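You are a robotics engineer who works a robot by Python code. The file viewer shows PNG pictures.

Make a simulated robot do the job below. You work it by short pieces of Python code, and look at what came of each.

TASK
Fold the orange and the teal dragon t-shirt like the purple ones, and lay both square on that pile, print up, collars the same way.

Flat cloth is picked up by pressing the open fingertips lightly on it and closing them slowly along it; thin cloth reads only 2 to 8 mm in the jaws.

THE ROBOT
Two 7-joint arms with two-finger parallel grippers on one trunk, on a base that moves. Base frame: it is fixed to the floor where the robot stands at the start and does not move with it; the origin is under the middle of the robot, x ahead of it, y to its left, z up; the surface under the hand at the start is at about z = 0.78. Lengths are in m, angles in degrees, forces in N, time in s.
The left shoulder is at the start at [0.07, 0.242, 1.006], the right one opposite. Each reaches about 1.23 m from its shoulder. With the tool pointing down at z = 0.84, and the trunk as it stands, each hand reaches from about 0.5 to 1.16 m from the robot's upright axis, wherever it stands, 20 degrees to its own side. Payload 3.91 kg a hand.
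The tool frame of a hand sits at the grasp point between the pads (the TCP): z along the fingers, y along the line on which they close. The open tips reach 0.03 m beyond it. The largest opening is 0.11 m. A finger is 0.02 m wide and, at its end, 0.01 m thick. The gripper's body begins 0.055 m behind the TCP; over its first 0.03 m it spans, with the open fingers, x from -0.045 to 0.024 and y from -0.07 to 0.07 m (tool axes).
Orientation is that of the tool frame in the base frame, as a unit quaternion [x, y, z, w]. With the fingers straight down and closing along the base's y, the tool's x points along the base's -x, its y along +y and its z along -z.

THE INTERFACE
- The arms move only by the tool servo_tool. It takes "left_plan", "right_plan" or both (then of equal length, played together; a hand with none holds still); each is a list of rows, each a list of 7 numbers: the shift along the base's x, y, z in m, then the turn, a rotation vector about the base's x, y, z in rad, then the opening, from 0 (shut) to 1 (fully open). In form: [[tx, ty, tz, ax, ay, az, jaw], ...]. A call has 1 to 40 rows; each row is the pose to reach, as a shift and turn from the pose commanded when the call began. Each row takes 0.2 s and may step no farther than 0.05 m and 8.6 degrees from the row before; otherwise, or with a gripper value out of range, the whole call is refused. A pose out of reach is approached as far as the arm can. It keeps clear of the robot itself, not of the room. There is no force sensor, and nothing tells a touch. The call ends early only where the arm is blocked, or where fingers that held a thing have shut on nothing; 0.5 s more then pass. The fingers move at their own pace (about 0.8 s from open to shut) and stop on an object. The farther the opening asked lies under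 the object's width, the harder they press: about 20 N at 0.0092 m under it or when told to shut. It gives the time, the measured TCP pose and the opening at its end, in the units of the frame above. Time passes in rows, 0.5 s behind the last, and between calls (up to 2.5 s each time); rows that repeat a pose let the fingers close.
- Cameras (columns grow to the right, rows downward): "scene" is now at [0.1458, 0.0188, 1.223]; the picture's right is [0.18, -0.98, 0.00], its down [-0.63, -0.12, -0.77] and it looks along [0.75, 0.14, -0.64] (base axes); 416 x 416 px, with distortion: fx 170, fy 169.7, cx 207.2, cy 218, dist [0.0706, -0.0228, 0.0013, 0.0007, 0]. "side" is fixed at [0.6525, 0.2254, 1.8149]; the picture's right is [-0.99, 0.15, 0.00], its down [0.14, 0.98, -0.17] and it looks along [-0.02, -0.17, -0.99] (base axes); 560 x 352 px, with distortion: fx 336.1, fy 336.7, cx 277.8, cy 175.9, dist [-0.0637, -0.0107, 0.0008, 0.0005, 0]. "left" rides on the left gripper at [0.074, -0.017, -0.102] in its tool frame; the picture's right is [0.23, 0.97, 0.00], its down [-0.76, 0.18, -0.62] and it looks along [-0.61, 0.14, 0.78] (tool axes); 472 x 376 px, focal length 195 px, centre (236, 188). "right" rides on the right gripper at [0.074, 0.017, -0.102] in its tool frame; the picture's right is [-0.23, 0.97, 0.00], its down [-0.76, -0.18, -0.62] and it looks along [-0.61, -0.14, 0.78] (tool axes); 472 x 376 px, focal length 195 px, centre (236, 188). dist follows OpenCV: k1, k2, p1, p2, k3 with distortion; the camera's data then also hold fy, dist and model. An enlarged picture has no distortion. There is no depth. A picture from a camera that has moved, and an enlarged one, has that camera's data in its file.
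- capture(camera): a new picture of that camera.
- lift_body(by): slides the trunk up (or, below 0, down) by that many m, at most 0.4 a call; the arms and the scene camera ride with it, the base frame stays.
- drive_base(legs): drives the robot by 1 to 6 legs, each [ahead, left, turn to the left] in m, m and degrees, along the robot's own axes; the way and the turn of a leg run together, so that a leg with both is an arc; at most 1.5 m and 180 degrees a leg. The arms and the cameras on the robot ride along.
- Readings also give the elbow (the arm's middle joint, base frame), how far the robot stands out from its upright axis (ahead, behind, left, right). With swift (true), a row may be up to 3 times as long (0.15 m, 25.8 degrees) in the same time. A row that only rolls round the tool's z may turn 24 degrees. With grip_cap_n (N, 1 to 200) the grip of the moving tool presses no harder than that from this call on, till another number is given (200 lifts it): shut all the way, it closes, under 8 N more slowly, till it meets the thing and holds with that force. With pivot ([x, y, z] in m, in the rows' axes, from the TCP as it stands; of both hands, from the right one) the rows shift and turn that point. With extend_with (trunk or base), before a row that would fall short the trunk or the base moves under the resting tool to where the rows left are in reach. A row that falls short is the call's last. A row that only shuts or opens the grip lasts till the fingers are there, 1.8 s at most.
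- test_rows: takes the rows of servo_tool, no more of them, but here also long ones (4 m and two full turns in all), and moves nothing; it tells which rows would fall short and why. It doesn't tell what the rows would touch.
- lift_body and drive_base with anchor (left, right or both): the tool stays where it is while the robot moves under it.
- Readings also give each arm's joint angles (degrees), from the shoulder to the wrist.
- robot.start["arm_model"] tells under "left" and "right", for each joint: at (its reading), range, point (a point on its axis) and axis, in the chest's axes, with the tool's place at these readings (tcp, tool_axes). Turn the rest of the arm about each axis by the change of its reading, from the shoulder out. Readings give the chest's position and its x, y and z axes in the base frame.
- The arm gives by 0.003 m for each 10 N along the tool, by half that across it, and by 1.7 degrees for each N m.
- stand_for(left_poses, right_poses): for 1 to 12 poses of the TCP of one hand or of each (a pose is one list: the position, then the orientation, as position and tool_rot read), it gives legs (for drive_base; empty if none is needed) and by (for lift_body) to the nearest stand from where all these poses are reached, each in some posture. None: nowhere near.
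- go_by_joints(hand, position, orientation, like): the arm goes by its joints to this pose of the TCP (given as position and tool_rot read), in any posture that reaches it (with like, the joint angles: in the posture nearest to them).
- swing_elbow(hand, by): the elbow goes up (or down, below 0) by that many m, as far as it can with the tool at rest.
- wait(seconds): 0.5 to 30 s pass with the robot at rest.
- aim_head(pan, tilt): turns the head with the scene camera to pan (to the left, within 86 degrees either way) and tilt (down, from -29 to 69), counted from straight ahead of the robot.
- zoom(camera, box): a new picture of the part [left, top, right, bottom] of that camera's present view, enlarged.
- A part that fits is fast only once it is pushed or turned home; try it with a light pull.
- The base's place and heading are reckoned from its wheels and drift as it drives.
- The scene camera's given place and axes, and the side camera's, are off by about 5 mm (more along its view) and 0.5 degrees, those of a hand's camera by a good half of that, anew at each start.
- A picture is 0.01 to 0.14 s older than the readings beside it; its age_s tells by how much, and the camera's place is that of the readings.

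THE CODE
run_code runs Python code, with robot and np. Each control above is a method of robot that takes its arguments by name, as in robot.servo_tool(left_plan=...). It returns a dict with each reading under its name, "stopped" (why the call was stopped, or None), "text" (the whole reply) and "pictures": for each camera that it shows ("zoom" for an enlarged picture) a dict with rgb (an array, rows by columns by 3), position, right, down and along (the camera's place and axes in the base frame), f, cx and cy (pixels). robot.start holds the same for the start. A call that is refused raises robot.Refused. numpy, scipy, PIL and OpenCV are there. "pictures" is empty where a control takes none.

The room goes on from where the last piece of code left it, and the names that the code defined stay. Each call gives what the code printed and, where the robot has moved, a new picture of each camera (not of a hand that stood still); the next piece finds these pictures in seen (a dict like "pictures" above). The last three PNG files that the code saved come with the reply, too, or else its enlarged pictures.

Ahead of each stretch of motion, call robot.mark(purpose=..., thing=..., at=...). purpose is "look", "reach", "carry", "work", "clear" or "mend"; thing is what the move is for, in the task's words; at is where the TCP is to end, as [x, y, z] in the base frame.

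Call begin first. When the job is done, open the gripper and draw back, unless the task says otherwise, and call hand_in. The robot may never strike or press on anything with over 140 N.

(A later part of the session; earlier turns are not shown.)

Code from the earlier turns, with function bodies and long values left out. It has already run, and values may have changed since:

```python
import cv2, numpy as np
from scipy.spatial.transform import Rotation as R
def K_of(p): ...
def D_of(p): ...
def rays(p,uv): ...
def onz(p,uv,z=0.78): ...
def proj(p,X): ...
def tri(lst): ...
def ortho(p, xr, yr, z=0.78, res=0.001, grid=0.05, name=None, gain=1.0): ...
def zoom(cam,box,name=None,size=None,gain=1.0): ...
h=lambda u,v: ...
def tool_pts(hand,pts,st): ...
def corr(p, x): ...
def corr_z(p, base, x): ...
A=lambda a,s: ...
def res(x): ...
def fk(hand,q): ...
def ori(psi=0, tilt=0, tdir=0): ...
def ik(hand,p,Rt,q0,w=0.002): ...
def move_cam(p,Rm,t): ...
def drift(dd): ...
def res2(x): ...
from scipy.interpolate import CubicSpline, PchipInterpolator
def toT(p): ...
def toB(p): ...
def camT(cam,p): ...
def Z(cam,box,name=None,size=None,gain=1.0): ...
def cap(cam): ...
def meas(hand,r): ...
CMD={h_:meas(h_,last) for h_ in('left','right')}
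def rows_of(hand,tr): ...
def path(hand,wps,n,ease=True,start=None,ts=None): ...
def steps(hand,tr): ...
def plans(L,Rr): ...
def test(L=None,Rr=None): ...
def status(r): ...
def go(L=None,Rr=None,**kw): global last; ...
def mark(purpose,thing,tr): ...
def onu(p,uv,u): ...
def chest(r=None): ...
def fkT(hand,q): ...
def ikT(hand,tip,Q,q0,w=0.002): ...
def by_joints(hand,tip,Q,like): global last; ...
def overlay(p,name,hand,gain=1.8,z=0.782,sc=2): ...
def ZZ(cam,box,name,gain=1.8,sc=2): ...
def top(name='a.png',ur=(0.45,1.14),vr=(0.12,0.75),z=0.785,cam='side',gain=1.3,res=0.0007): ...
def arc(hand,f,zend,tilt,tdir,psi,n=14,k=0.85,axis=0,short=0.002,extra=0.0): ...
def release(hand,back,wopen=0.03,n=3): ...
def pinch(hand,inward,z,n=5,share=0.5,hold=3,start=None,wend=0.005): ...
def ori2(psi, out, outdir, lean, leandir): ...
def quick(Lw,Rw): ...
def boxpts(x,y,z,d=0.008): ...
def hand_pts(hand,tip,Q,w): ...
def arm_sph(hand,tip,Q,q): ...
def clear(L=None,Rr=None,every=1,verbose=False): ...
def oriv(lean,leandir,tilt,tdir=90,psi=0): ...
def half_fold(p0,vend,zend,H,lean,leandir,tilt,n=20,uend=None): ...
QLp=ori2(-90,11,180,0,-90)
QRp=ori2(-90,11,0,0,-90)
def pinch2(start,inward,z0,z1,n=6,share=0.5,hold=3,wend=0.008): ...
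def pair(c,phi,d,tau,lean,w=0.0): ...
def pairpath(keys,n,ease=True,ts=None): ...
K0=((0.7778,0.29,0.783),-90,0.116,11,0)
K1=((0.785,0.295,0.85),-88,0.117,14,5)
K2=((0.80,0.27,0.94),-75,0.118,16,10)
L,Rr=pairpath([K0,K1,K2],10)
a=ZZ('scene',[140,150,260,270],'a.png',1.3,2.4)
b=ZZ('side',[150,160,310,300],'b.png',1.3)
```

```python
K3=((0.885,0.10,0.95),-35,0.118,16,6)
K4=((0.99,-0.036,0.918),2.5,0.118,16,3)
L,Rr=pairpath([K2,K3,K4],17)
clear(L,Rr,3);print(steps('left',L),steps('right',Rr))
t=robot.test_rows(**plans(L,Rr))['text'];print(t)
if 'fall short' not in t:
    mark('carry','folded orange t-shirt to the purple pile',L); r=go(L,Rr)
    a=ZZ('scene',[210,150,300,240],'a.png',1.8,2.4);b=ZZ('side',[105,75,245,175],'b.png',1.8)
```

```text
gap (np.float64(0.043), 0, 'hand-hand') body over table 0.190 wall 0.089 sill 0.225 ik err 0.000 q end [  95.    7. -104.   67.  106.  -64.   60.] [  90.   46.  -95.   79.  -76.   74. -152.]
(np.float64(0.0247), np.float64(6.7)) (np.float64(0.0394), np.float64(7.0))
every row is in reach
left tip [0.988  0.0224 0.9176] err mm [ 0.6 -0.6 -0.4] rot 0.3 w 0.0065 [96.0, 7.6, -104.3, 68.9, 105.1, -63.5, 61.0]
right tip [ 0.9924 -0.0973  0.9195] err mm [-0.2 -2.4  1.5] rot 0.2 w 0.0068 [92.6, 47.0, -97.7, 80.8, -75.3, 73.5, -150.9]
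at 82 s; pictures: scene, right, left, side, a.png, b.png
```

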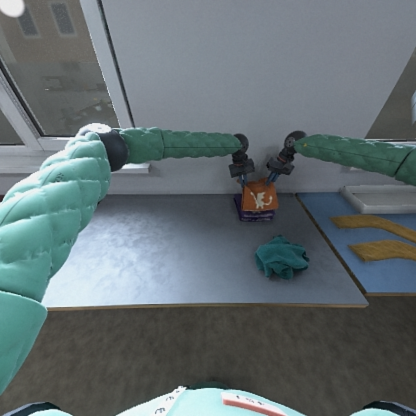

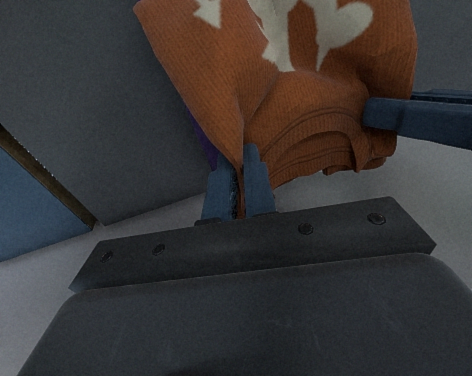

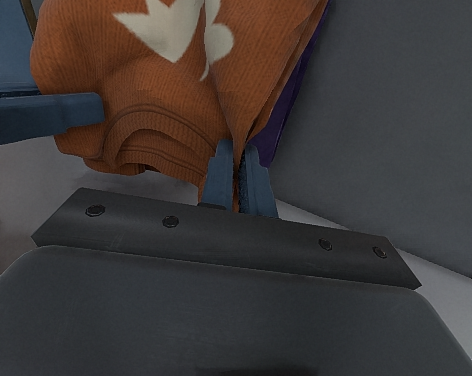

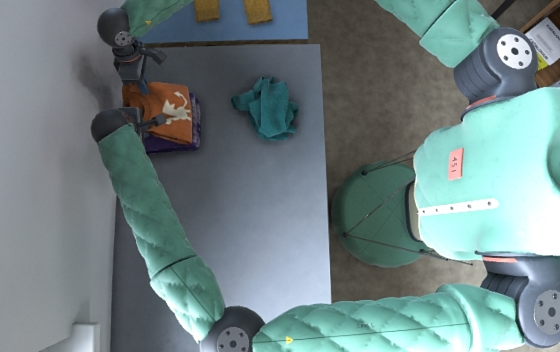

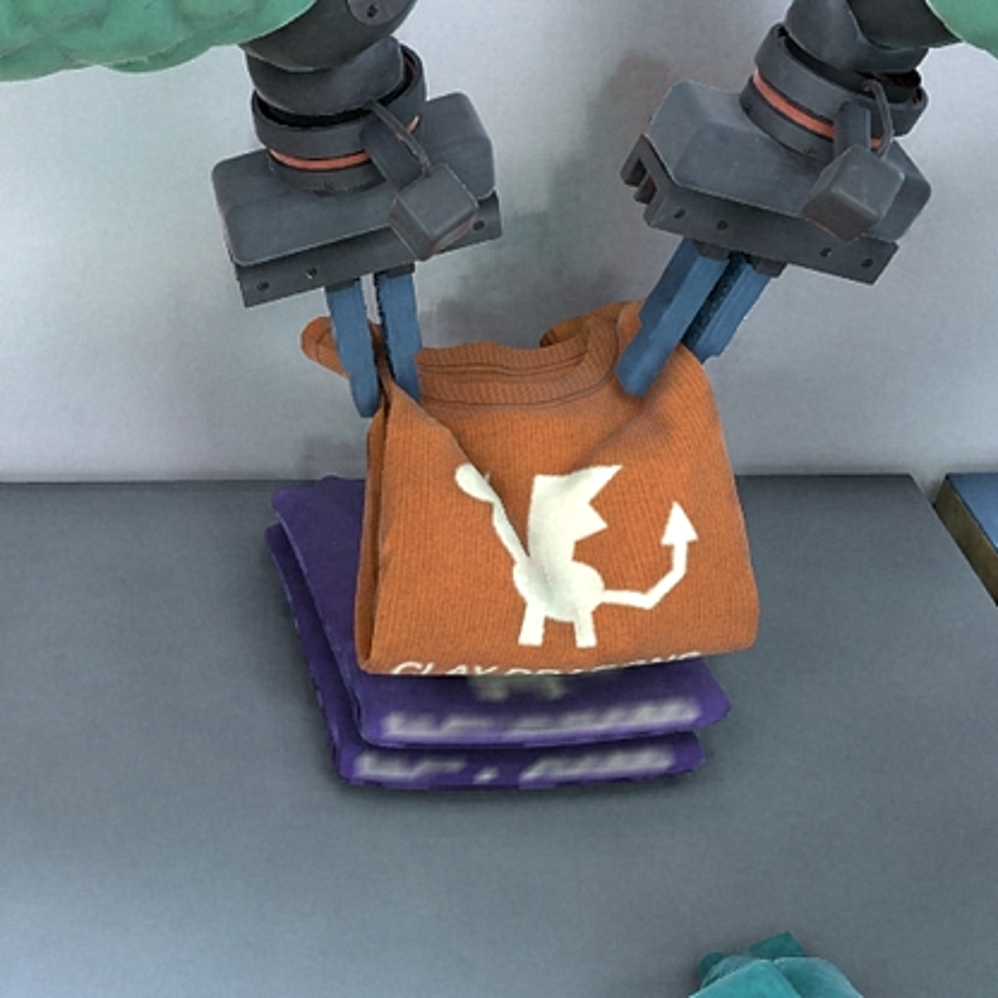

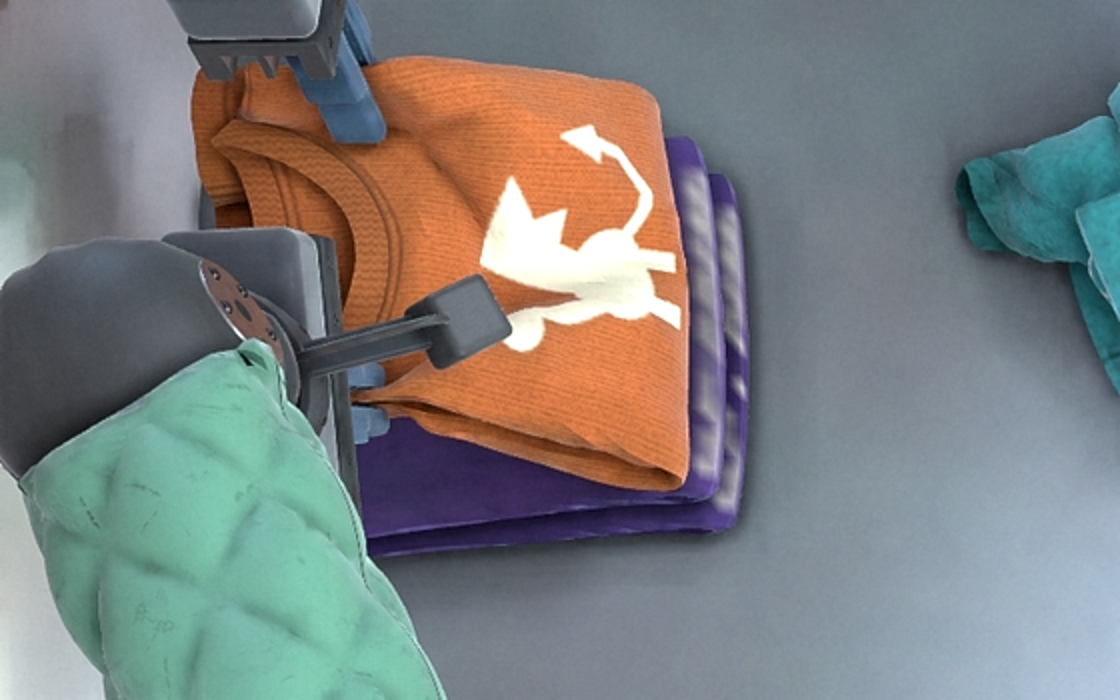

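```python
for n,s_,d_ in [('fold L',(364,670),(684,487)),('fold R',(756,640),(657,100)),('purple L',(365,738),(716,492)),('purple R',(730,712),(695,140))]:
    print(n,*tri([(a,A(s_,2.4)),(b,A(d_,2))]))
```

```text
fold L [0.8712 0.0432 0.85  ] [array([ 0.233 , -0.0408]), array([-0.0008,  0.2863])]
fold R [ 0.8874 -0.1348  0.852 ] [array([-0.2526,  0.0429]), array([ 0.0308, -0.2924])]
purple L [0.8661 0.0374 0.8142] [array([ 1.552 , -0.2685]), array([0.0065, 1.8856])]
purple R [ 0.8794 -0.1308  0.8161] [array([ 0.354 , -0.0565]), array([-0.0397,  0.4062])]
at 82 s; pictures: none, as the robot has not moved
```

```python
K5=((0.987,-0.035,0.893),2.3,0.118,20,2)
K6=((1.003,-0.034,0.858),2.3,0.119,33,0)
K7=((1.011,-0.0335,0.830),2.3,0.121,46,0)
L,Rr=pairpath([K4,K5,K6,K7],10)
clear(L,Rr,3);print(steps('left',L),steps('right',Rr))
t=robot.test_rows(**plans(L,Rr))['text'];print(t)
if 'fall short' not in t:
    mark('carry','folded orange t-shirt onto the purple pile',L); r=go(L,Rr)
    a=ZZ('scene',[210,150,300,240],'a.png',1.8,2.4);q=top('b.png',vr=(-0.2,0.12),ur=(0.82,1.14),z=0.828,res=0.0004,gain=1.8)
```

```text
gap (np.float64(0.049), 0, 'hand-hand') body over table 0.058 wall 0.057 sill 0.203 ik err 0.000 q end [ 77.  14. -90.  65. 115. -48.  38.] [  62.   41.  -59.   64.  -69.   80. -169.]
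(np.float64(0.0146), np.float64(4.8)) (np.float64(0.0146), np.float64(4.8))
every row is in reach
left tip [1.0085 0.027  0.8311] err mm [-0.   0.1  1.1] rot 0.3 w 0.0065 [78.2, 14.6, -90.3, 66.4, 114.8, -47.3, 39.1]
right tip [ 1.0123 -0.0964  0.8323] err mm [-1.1 -2.5  2.3] rot 0.3 w 0.0068 [69.1, 44.6, -72.7, 65.6, -58.9, 74.7, -171.5]
at 85 s; pictures: scene, right, left, side, a.png, b.png
```

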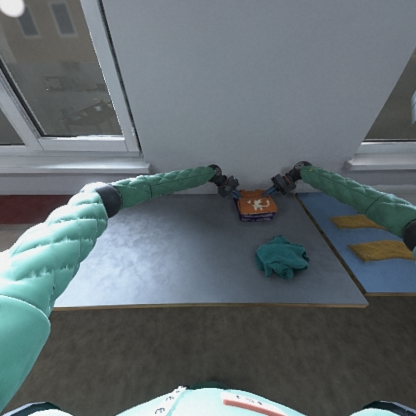

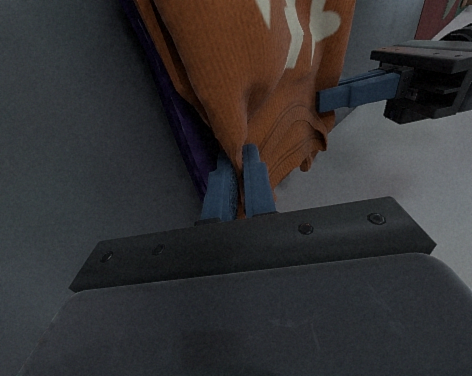

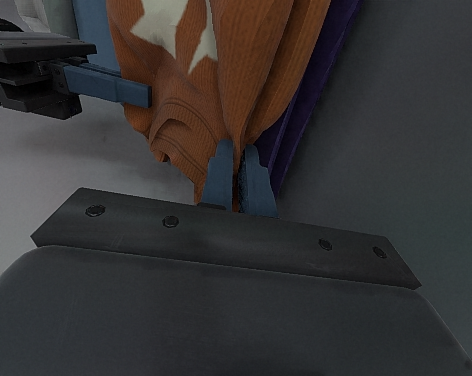

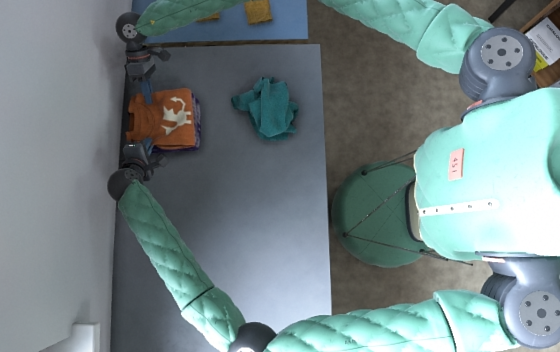

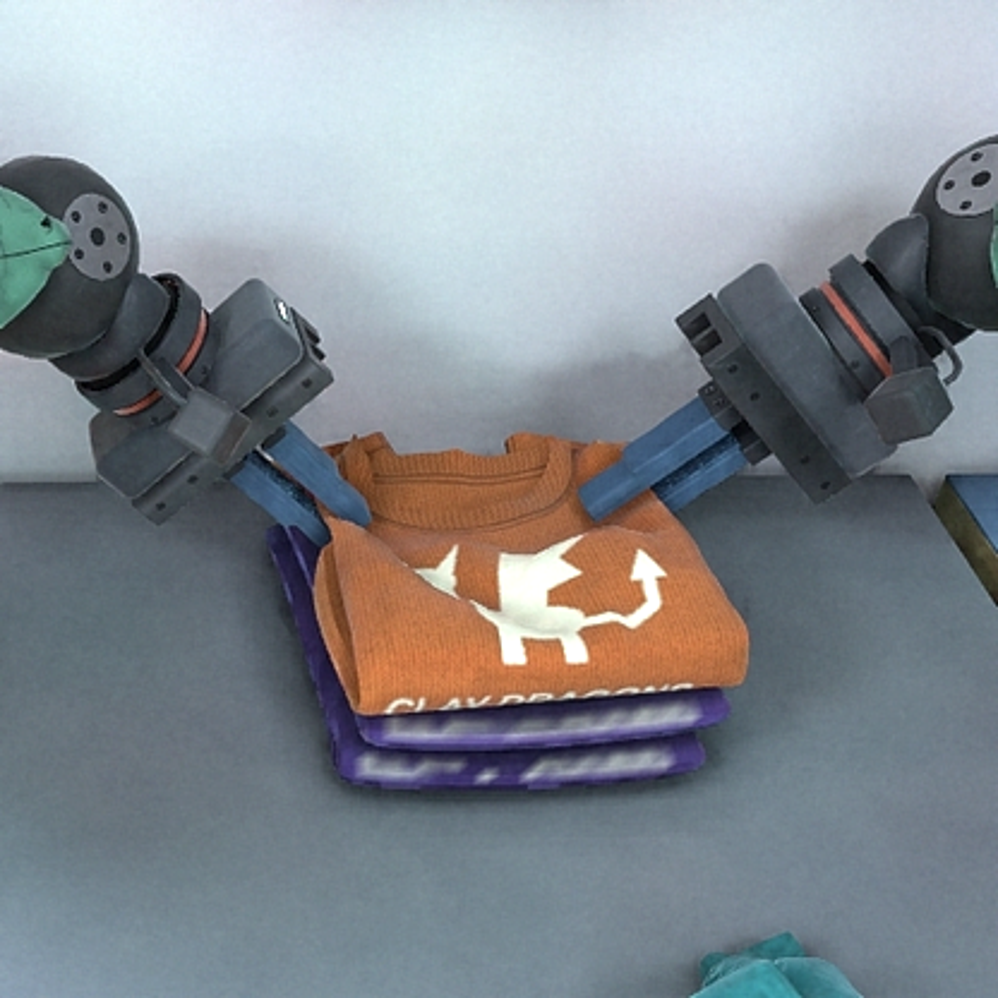

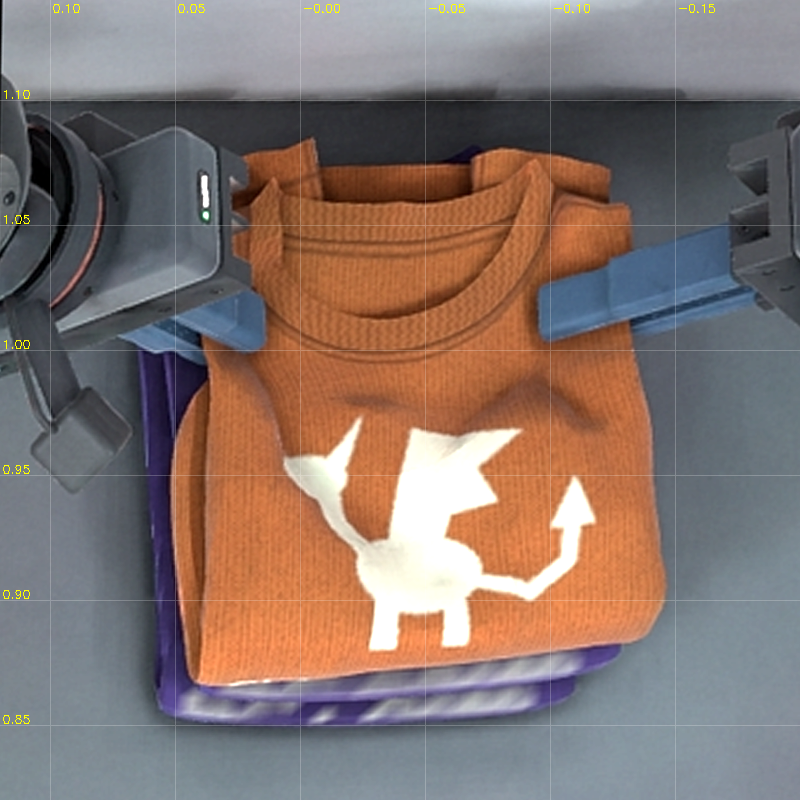

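```python
K8=((1.019,-0.031,0.830),1.5,0.122,45,0)
L,Rr=pairpath([K7,K8],3)
def slide_out(start,out,yaw,dist=0.04,up=0.006,wopen=0.022,n=7,tau2=None):
    p,Q,w=start; out=np.array(out,float); Rz=R.from_euler('z',yaw,degrees=True)
    T=[(p+[0,0,0.003]+out*0.002,Q,0.018),(p+[0,0,up]+out*0.004,Q,wopen)]
    T+=path('left',[(p+[0,0,up]+out*dist,R.from_euler('z',yaw/2,degrees=True)*Q,wopen),(p+[-0.015,0,0.04]+out*(dist+0.025),Rz*(tau2 or Q),0.03)],n,start=T[-1])
    return T
pp=pair(K8[0],1.5,0.122,30,0)
L+=slide_out(L[-1],(-0.03,1,0),0,tau2=pp[0][1]);Rr+=slide_out(Rr[-1],(0.03,-1,0),-14,tau2=pp[1][1])
clear(L,Rr,3);print(steps('left',L),steps('right',Rr))
t=robot.test_rows(**plans(L,Rr))['text'];print(t)
if 'fall short' not in t:
    r=go(L[:3],Rr[:3])
    mark('clear','folded orange t-shirt',L); r=go(L[3:],Rr[3:])
    a=ZZ('scene',[220,165,295,240],'a.png',1.8,2.4);q=top('b.png',vr=(-0.2,0.12),ur=(0.82,1.14),z=0.83,res=0.0004,gain=1.8)
```

```text
gap (np.float64(0.098), 3, 'hand-hand') body over table 0.058 wall 0.052 sill 0.181 ik err 0.000 q end [ 87.  17. -97.  70. 110. -57.  47.] [  68.   48.  -65.   74.  -82.   77. -148.]
(np.float64(0.0164), np.float64(4.1)) (np.float64(0.0162), np.float64(4.5))
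every row is in reach
left tip [1.0173 0.0288 0.8307] err mm [-0.1 -1.2  0.7] rot 0.4 w 0.0065 [78.1, 13.7, -89.7, 64.1, 115.3, -49.2, 37.3]
right tip [ 1.0192 -0.0943  0.8318] err mm [-1.4 -2.3  1.8] rot 0.5 w 0.0068 [69.8, 43.9, -73.3, 64.7, -59.7, 74.7, -170.6]
left tip [1.0005 0.0945 0.8695] err mm [ 0.1 -0.4 -0.5] rot 0.4 w 0.0286 [87.5, 17.6, -97.9, 71.5, 110.0, -56.6, 48.4]
right tip [ 1.0067 -0.1578  0.8724] err mm [-0.8 -0.8  2.4] rot 0.3 w 0.0309 [76.1, 51.1, -78.6, 75.2, -73.1, 70.9, -149.2]
at 89 s; pictures: scene, right, left, side, a.png, b.png
```

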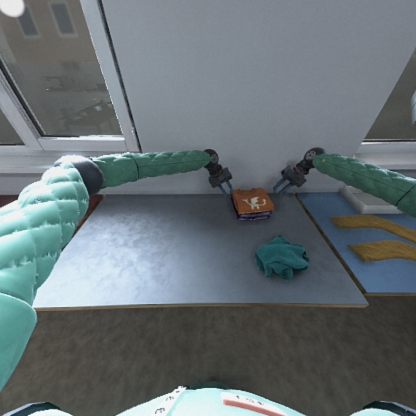

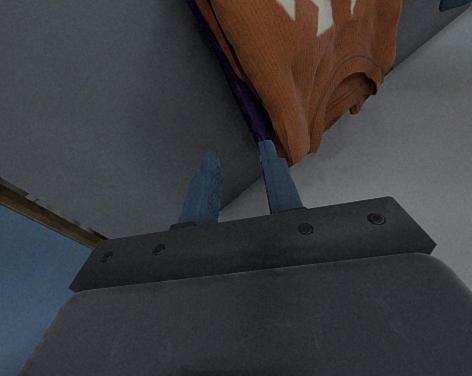

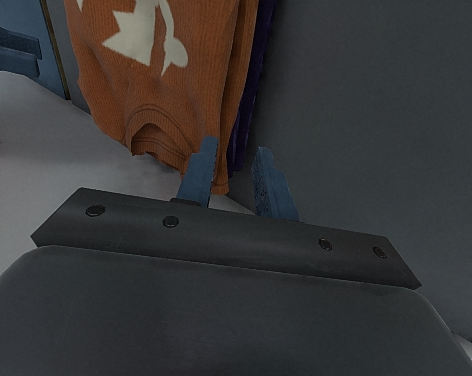

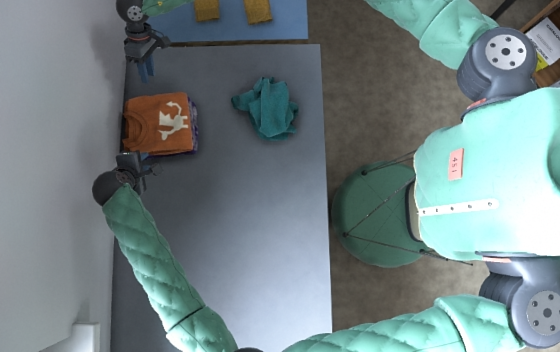

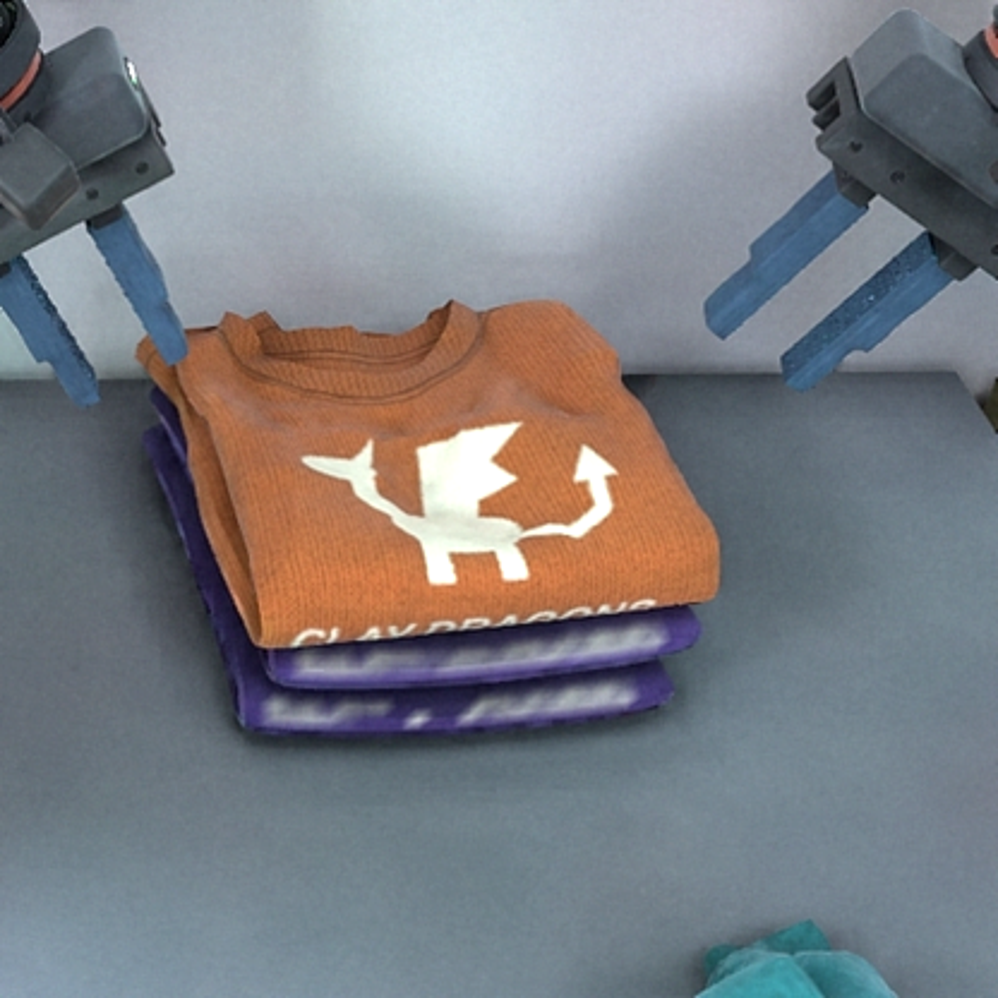

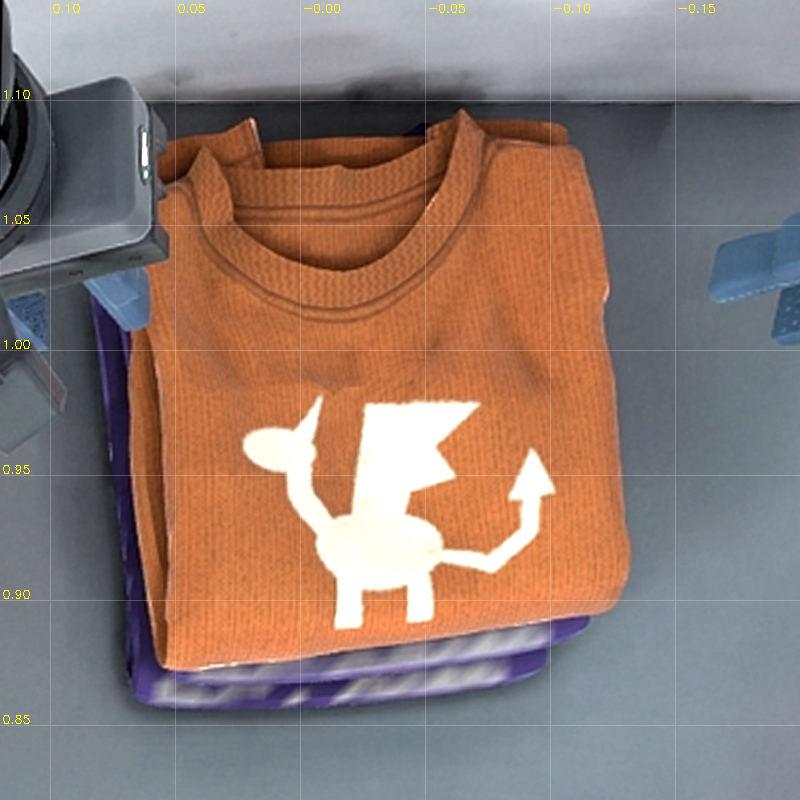

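```python
def T2(uv,ur,vr,z,res): return np.array([ur[1]-uv[1]*res,vr[1]-uv[0]*res,z])
for n,s_,d_ in [('wing tip',(522,423),(480,403)),('wing TL',(418,447),(366,405)),('horn',(372,439),(322,395)),('tail',(584,444),(532,449)),('foot L',(428,584),(335,629)),('foot R',(528,579),(432,621)),('colR',(452,301),(464,109)),('colL',(228,312),(205,146)),('foldL',(262,644),(166,668))]:
    print(n,*tri([(a,A(s_,2.4)),(q,proj(q,T2(d_,(0.82,1.14),(-0.2,0.12),0.83,0.0004))[0])]))
hs=ZZ('side',[218,68,312,148],'a.png',1.9,2.4);hc=ZZ('scene',[250,225,316,291],'b.png',1.7,2.4)
ortho(hs,(0.49,0.80),(-0.23,0.08),z=0.80,res=0.0003,name='c.png',gain=1.9)
```

```text
wing tip [ 0.966  -0.0574  0.865 ] [array([ 1.1333, -0.2242]), array([-0.0512,  1.1882])]
wing TL [ 0.9706 -0.0189  0.8502] [array([ 0.621 , -0.1194]), array([-0.0152,  0.6603])]
horn [ 0.9738 -0.0009  0.852 ] [array([ 0.8313, -0.1608]), array([-0.0116,  0.8926])]
tail [ 0.9472 -0.0764  0.8681] [array([ 0.88  , -0.1709]), array([-0.0523,  0.9003])]
foot L [ 0.8826 -0.0059  0.8513] [array([ 1.1743, -0.2091]), array([-0.0345,  1.1604])]
foot R [ 0.8859 -0.0442  0.8506] [array([ 1.1154, -0.1975]), array([-0.0564,  1.0889])]
colR [ 1.09   -0.0591  0.843 ] [array([ 1.3872, -0.2974]), array([-0.0255,  1.6048])]
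colL [1.0724 0.0441 0.8493] [array([ 0.7131, -0.1441]), array([0.0169, 0.8399])]
foldL [0.8725 0.0551 0.831 ] [array([ 1.3034, -0.2274]), array([0.013 , 1.2992])]
at 89 s; pictures: a.png, b.png, c.png
```

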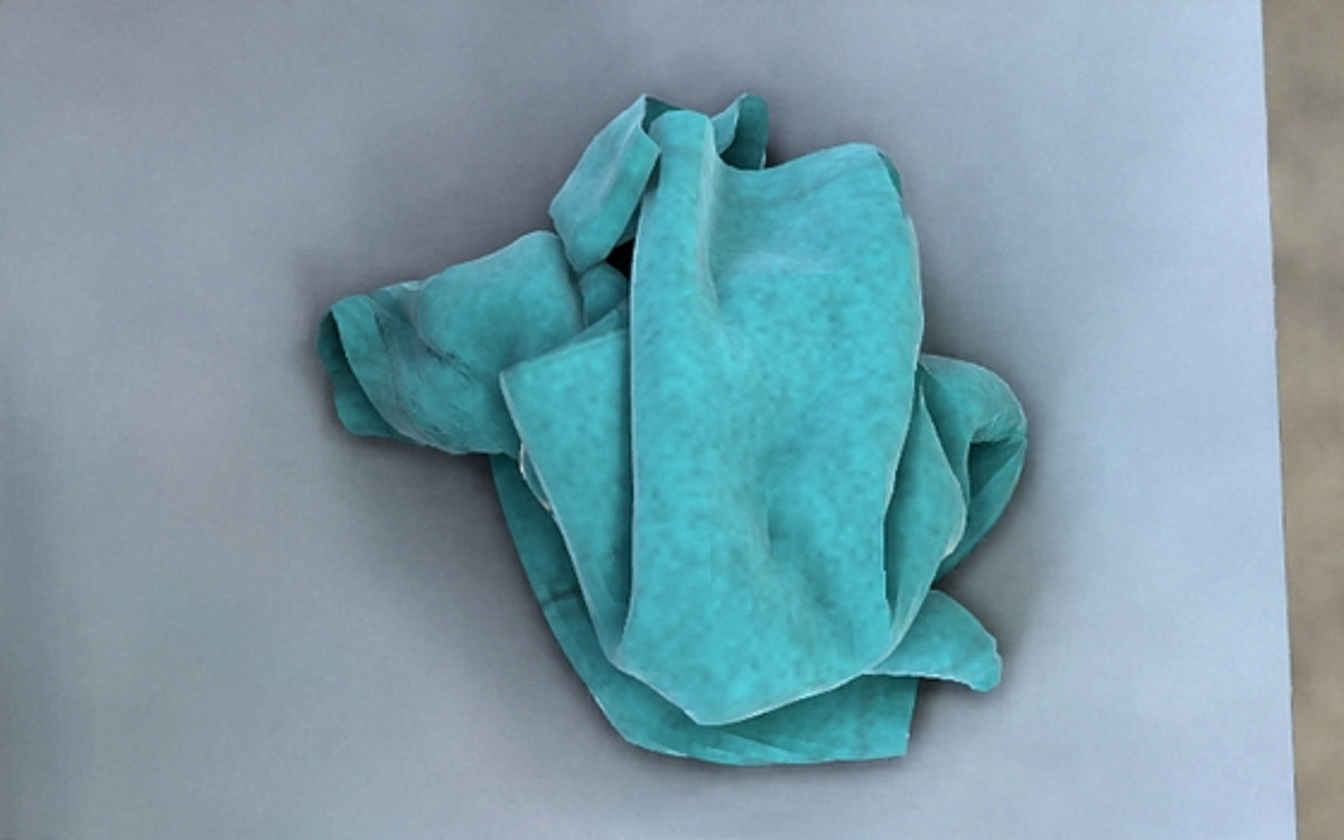

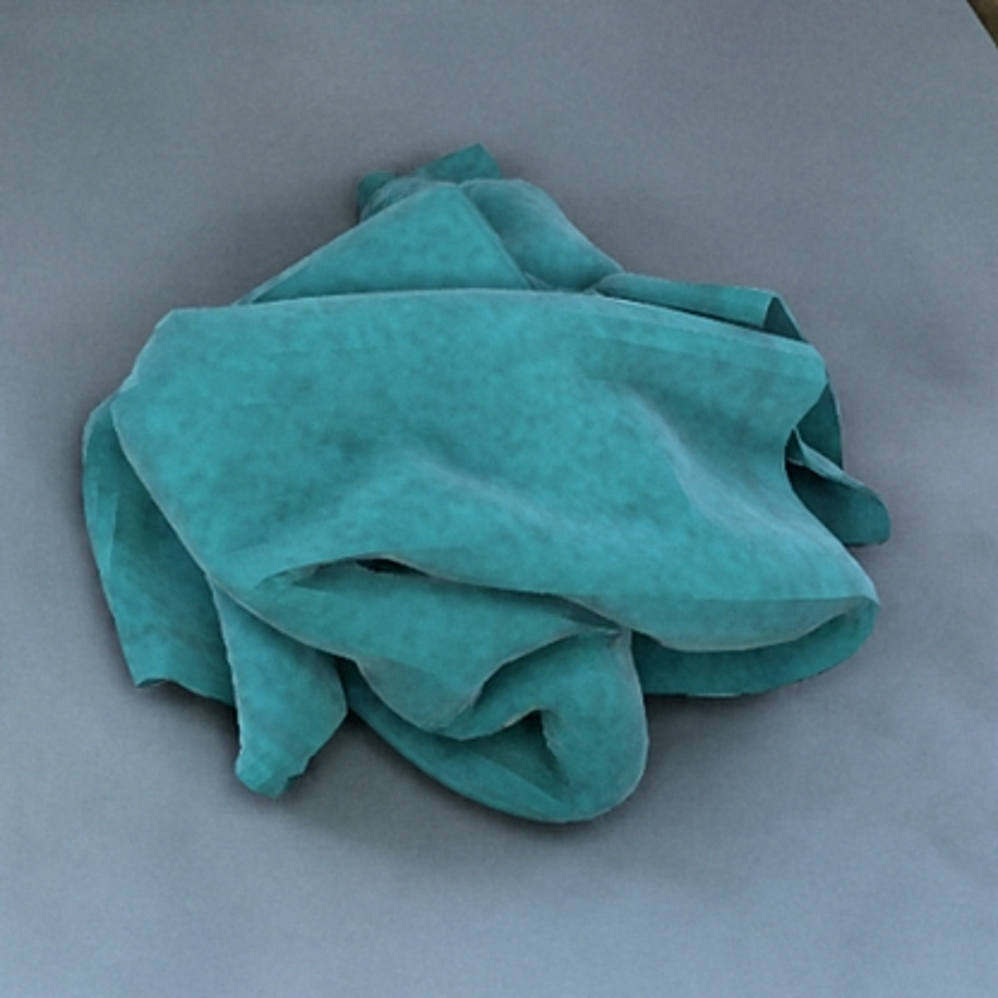

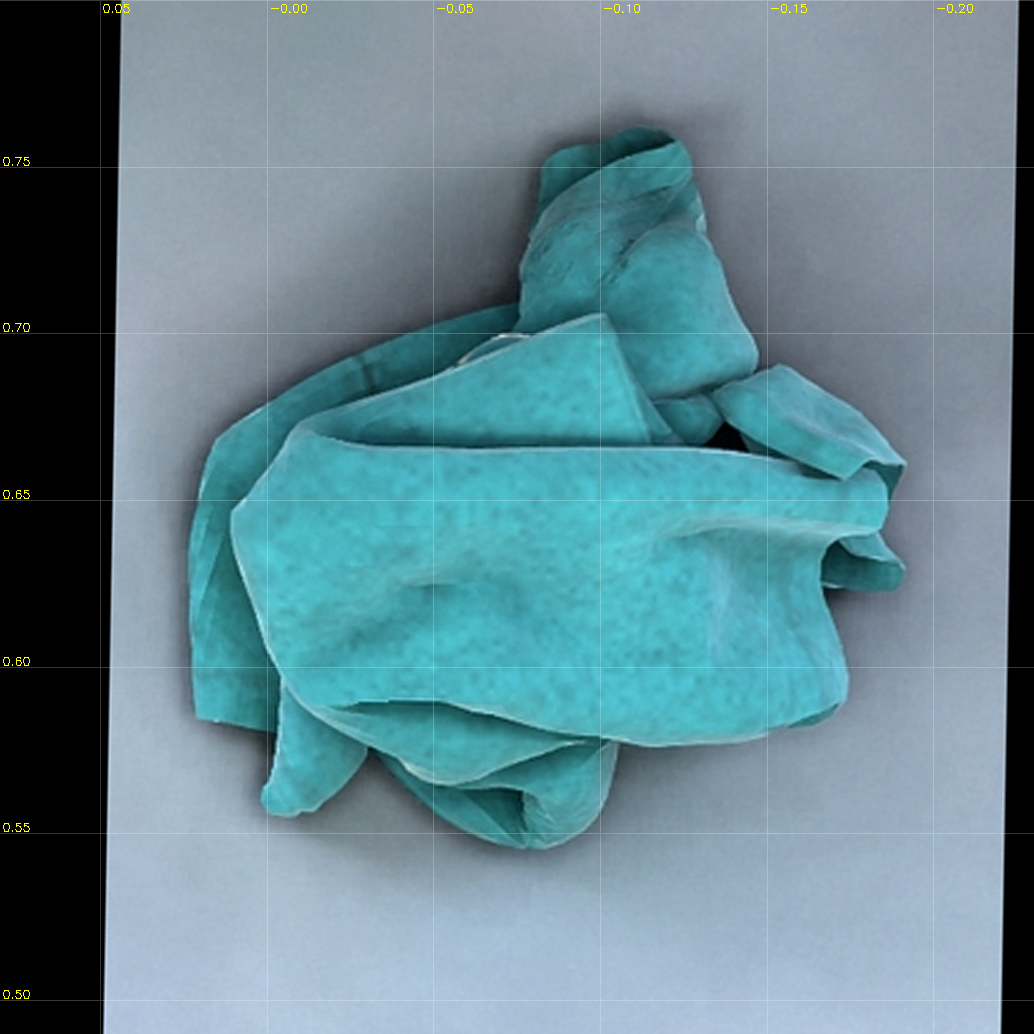

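```python
h1=ZZ('side',[224,82,274,118],'a.png',2.2,2.4);h2=ZZ('side',[248,108,304,144],'b.png',2.0,2.4);h3=ZZ('side',[246,72,296,104],'c.png',2.0,2.4)
```

```text
at 89 s; pictures: a.png, b.png, c.png
```

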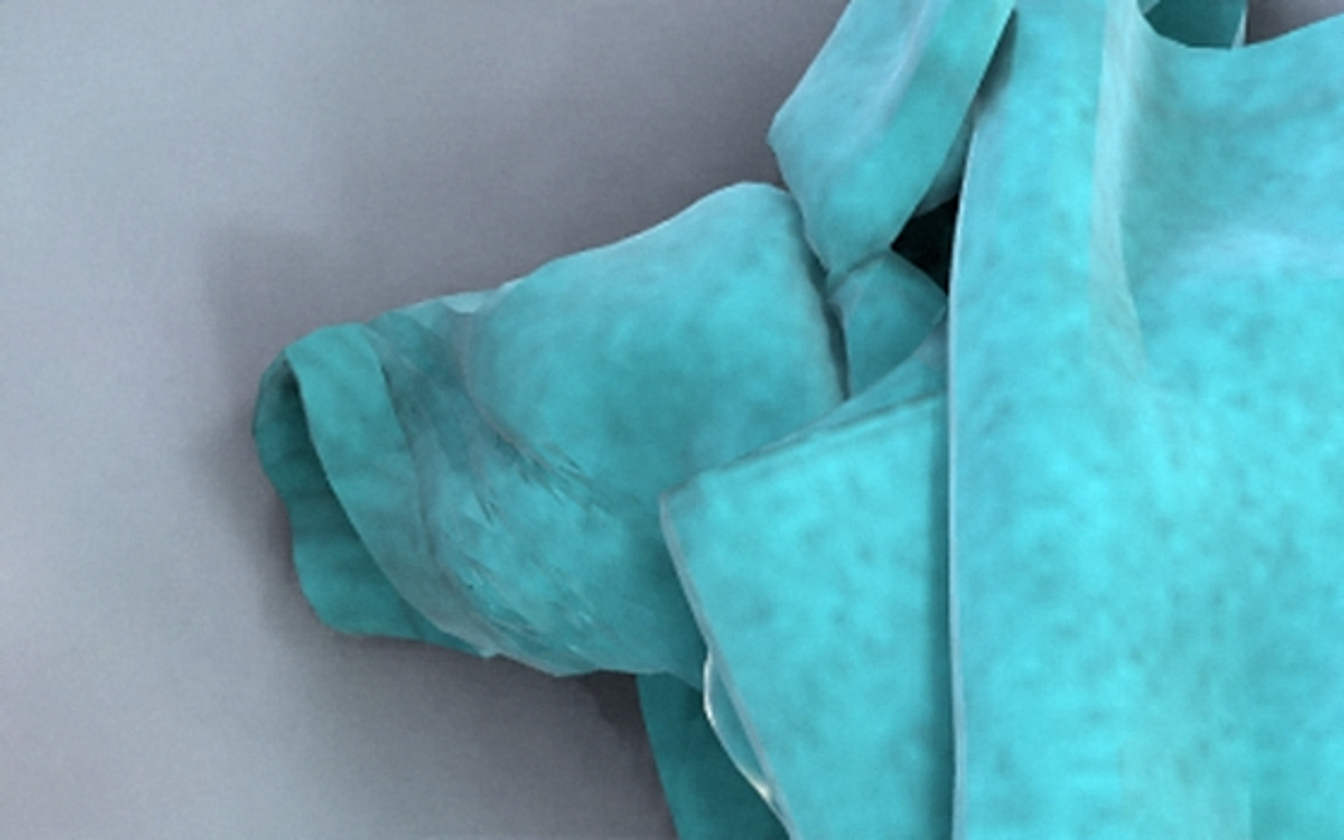

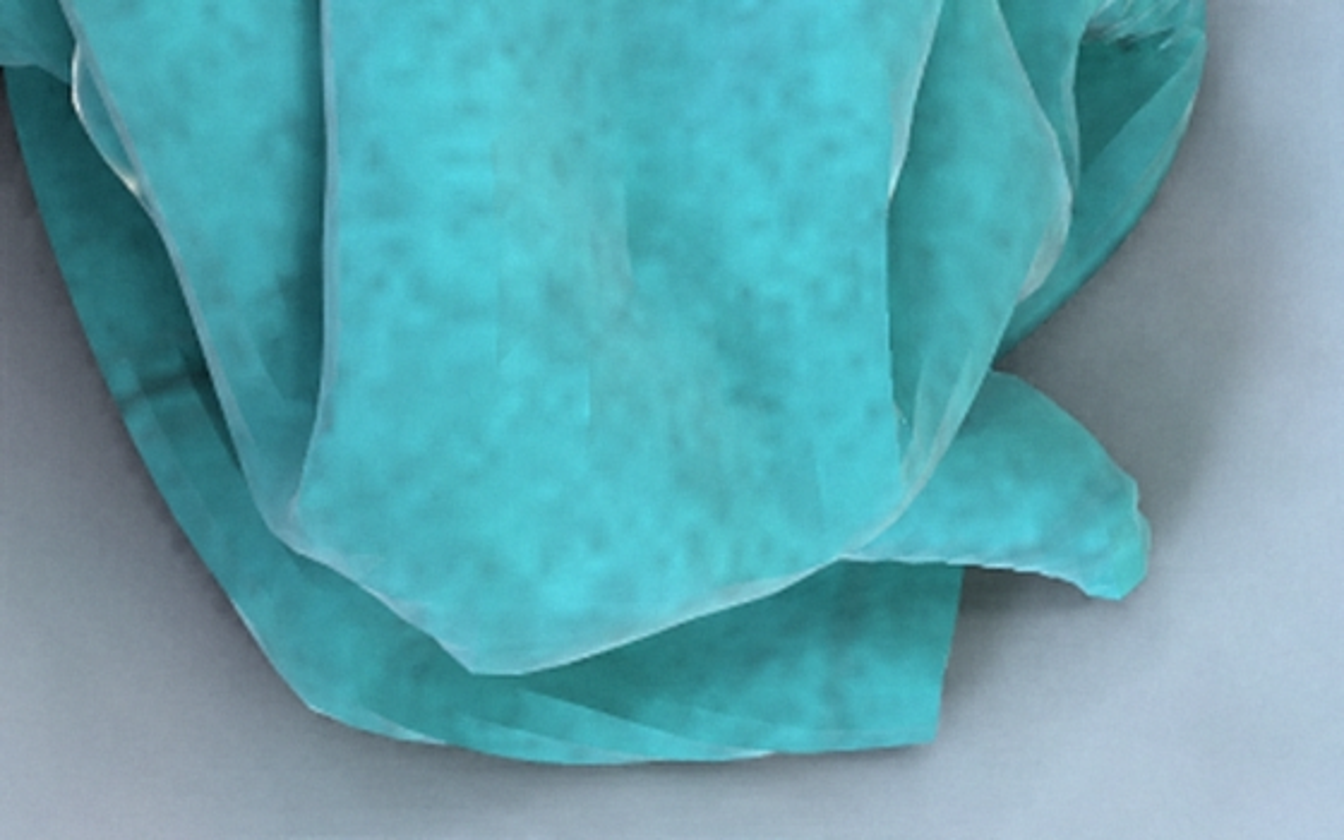

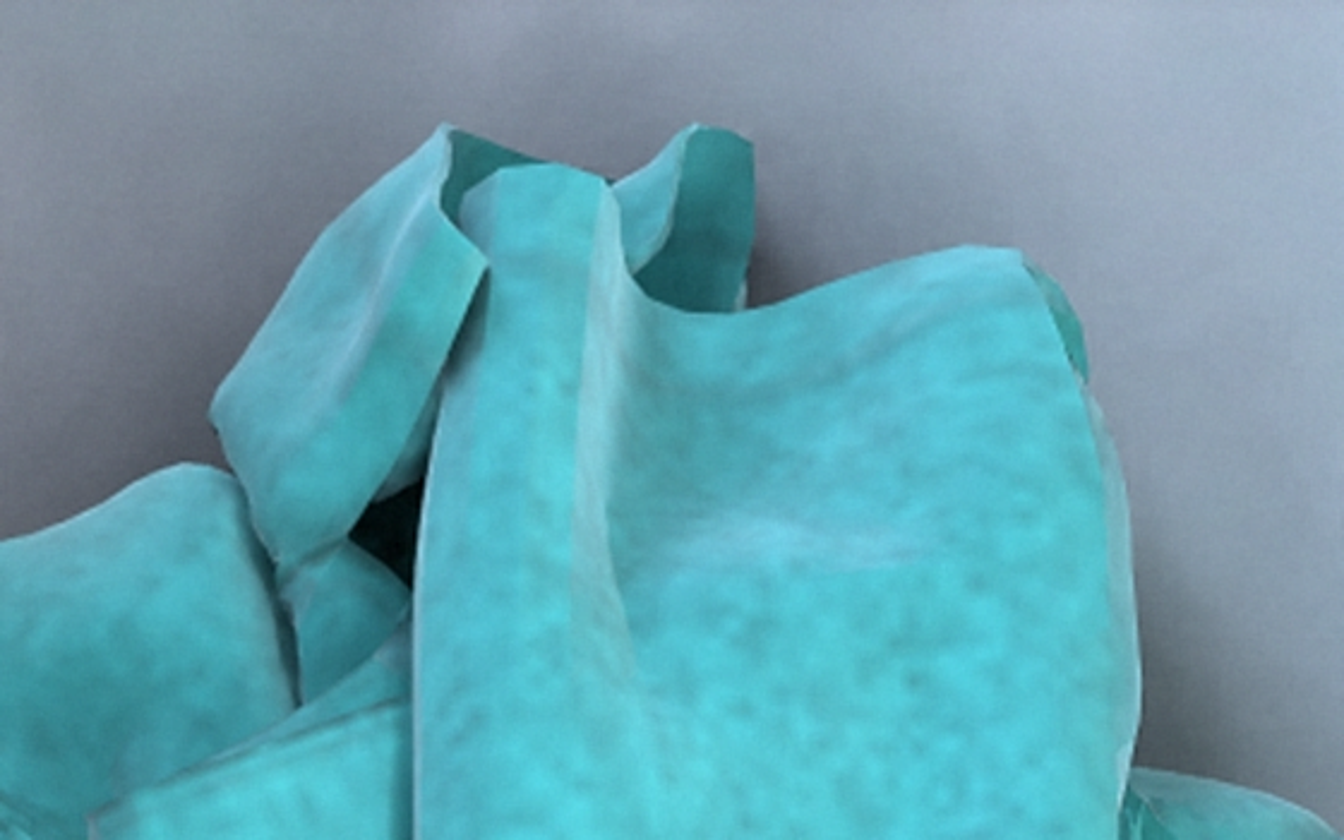

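```python
Qp=ori(-35,8,0)
Rr=path('right',[((0.985,-0.11,0.895),ori2(-25,14,90,4,0),0.028),((0.962,-0.072,0.885),Qp,0.024)],7)
Rr+=path('right',[((0.963,-0.072,0.832),Qp,0.024)],4,start=Rr[-1]);Rr+=[Rr[-1]]
Rr+=path('right',[((0.96,-0.073,0.885),Qp,0.024),((0.92,-0.12,0.93),ori(-55,5,0),0.035)],6,start=Rr[-1])
L=path('left',[((0.88,0.16,0.90),ori2(-25,25,-90,0,0),0.04),((0.66,0.075,0.875),ori(-70,20,-90),0.04)],18)
clear(L,Rr,3);print(steps('left',L),steps('right',Rr))
t=robot.test_rows(**plans(L,Rr))['text'];print(t)
if 'fall short' not in t:
    mark('work','orange t-shirt: pat it flat',Rr[:12]); r=go(L,Rr)
    a=ZZ('scene',[220,165,295,240],'a.png',1.8,2.4);q=top('b.png',vr=(-0.2,0.12),ur=(0.82,1.14),z=0.83,res=0.0004,gain=1.8)
    hl=ZZ('left',[60,20,400,292],'c.png',1.6,2.4)
```

```text
gap (np.float64(0.118), 6, 'hand-hand') body over table 0.120 wall 0.079 sill 0.212 ik err 0.000 q end [  93.   24. -104.  118.   85.  -57.   25.] [ 87.  51. -88.  95. -96.  86. -82.]
(np.float64(0.0259), np.float64(5.4)) (np.float64(0.0266), np.float64(6.8))
every row is in reach
left tip [0.6603 0.0744 0.875 ] err mm [ 0.3 -0.6  0. ] rot 0.1 w 0.0405 [94.0, 23.5, -104.3, 118.1, 84.7, -57.1, 25.4]
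right tip [ 0.9192 -0.1207  0.9326] err mm [-0.8 -0.7  2.6] rot 0.2 w 0.0337 [89.4, 52.3, -90.6, 95.7, -94.4, 84.8, -81.4]
at 93 s; pictures: scene, right, left, side, a.png, b.png, c.png
```

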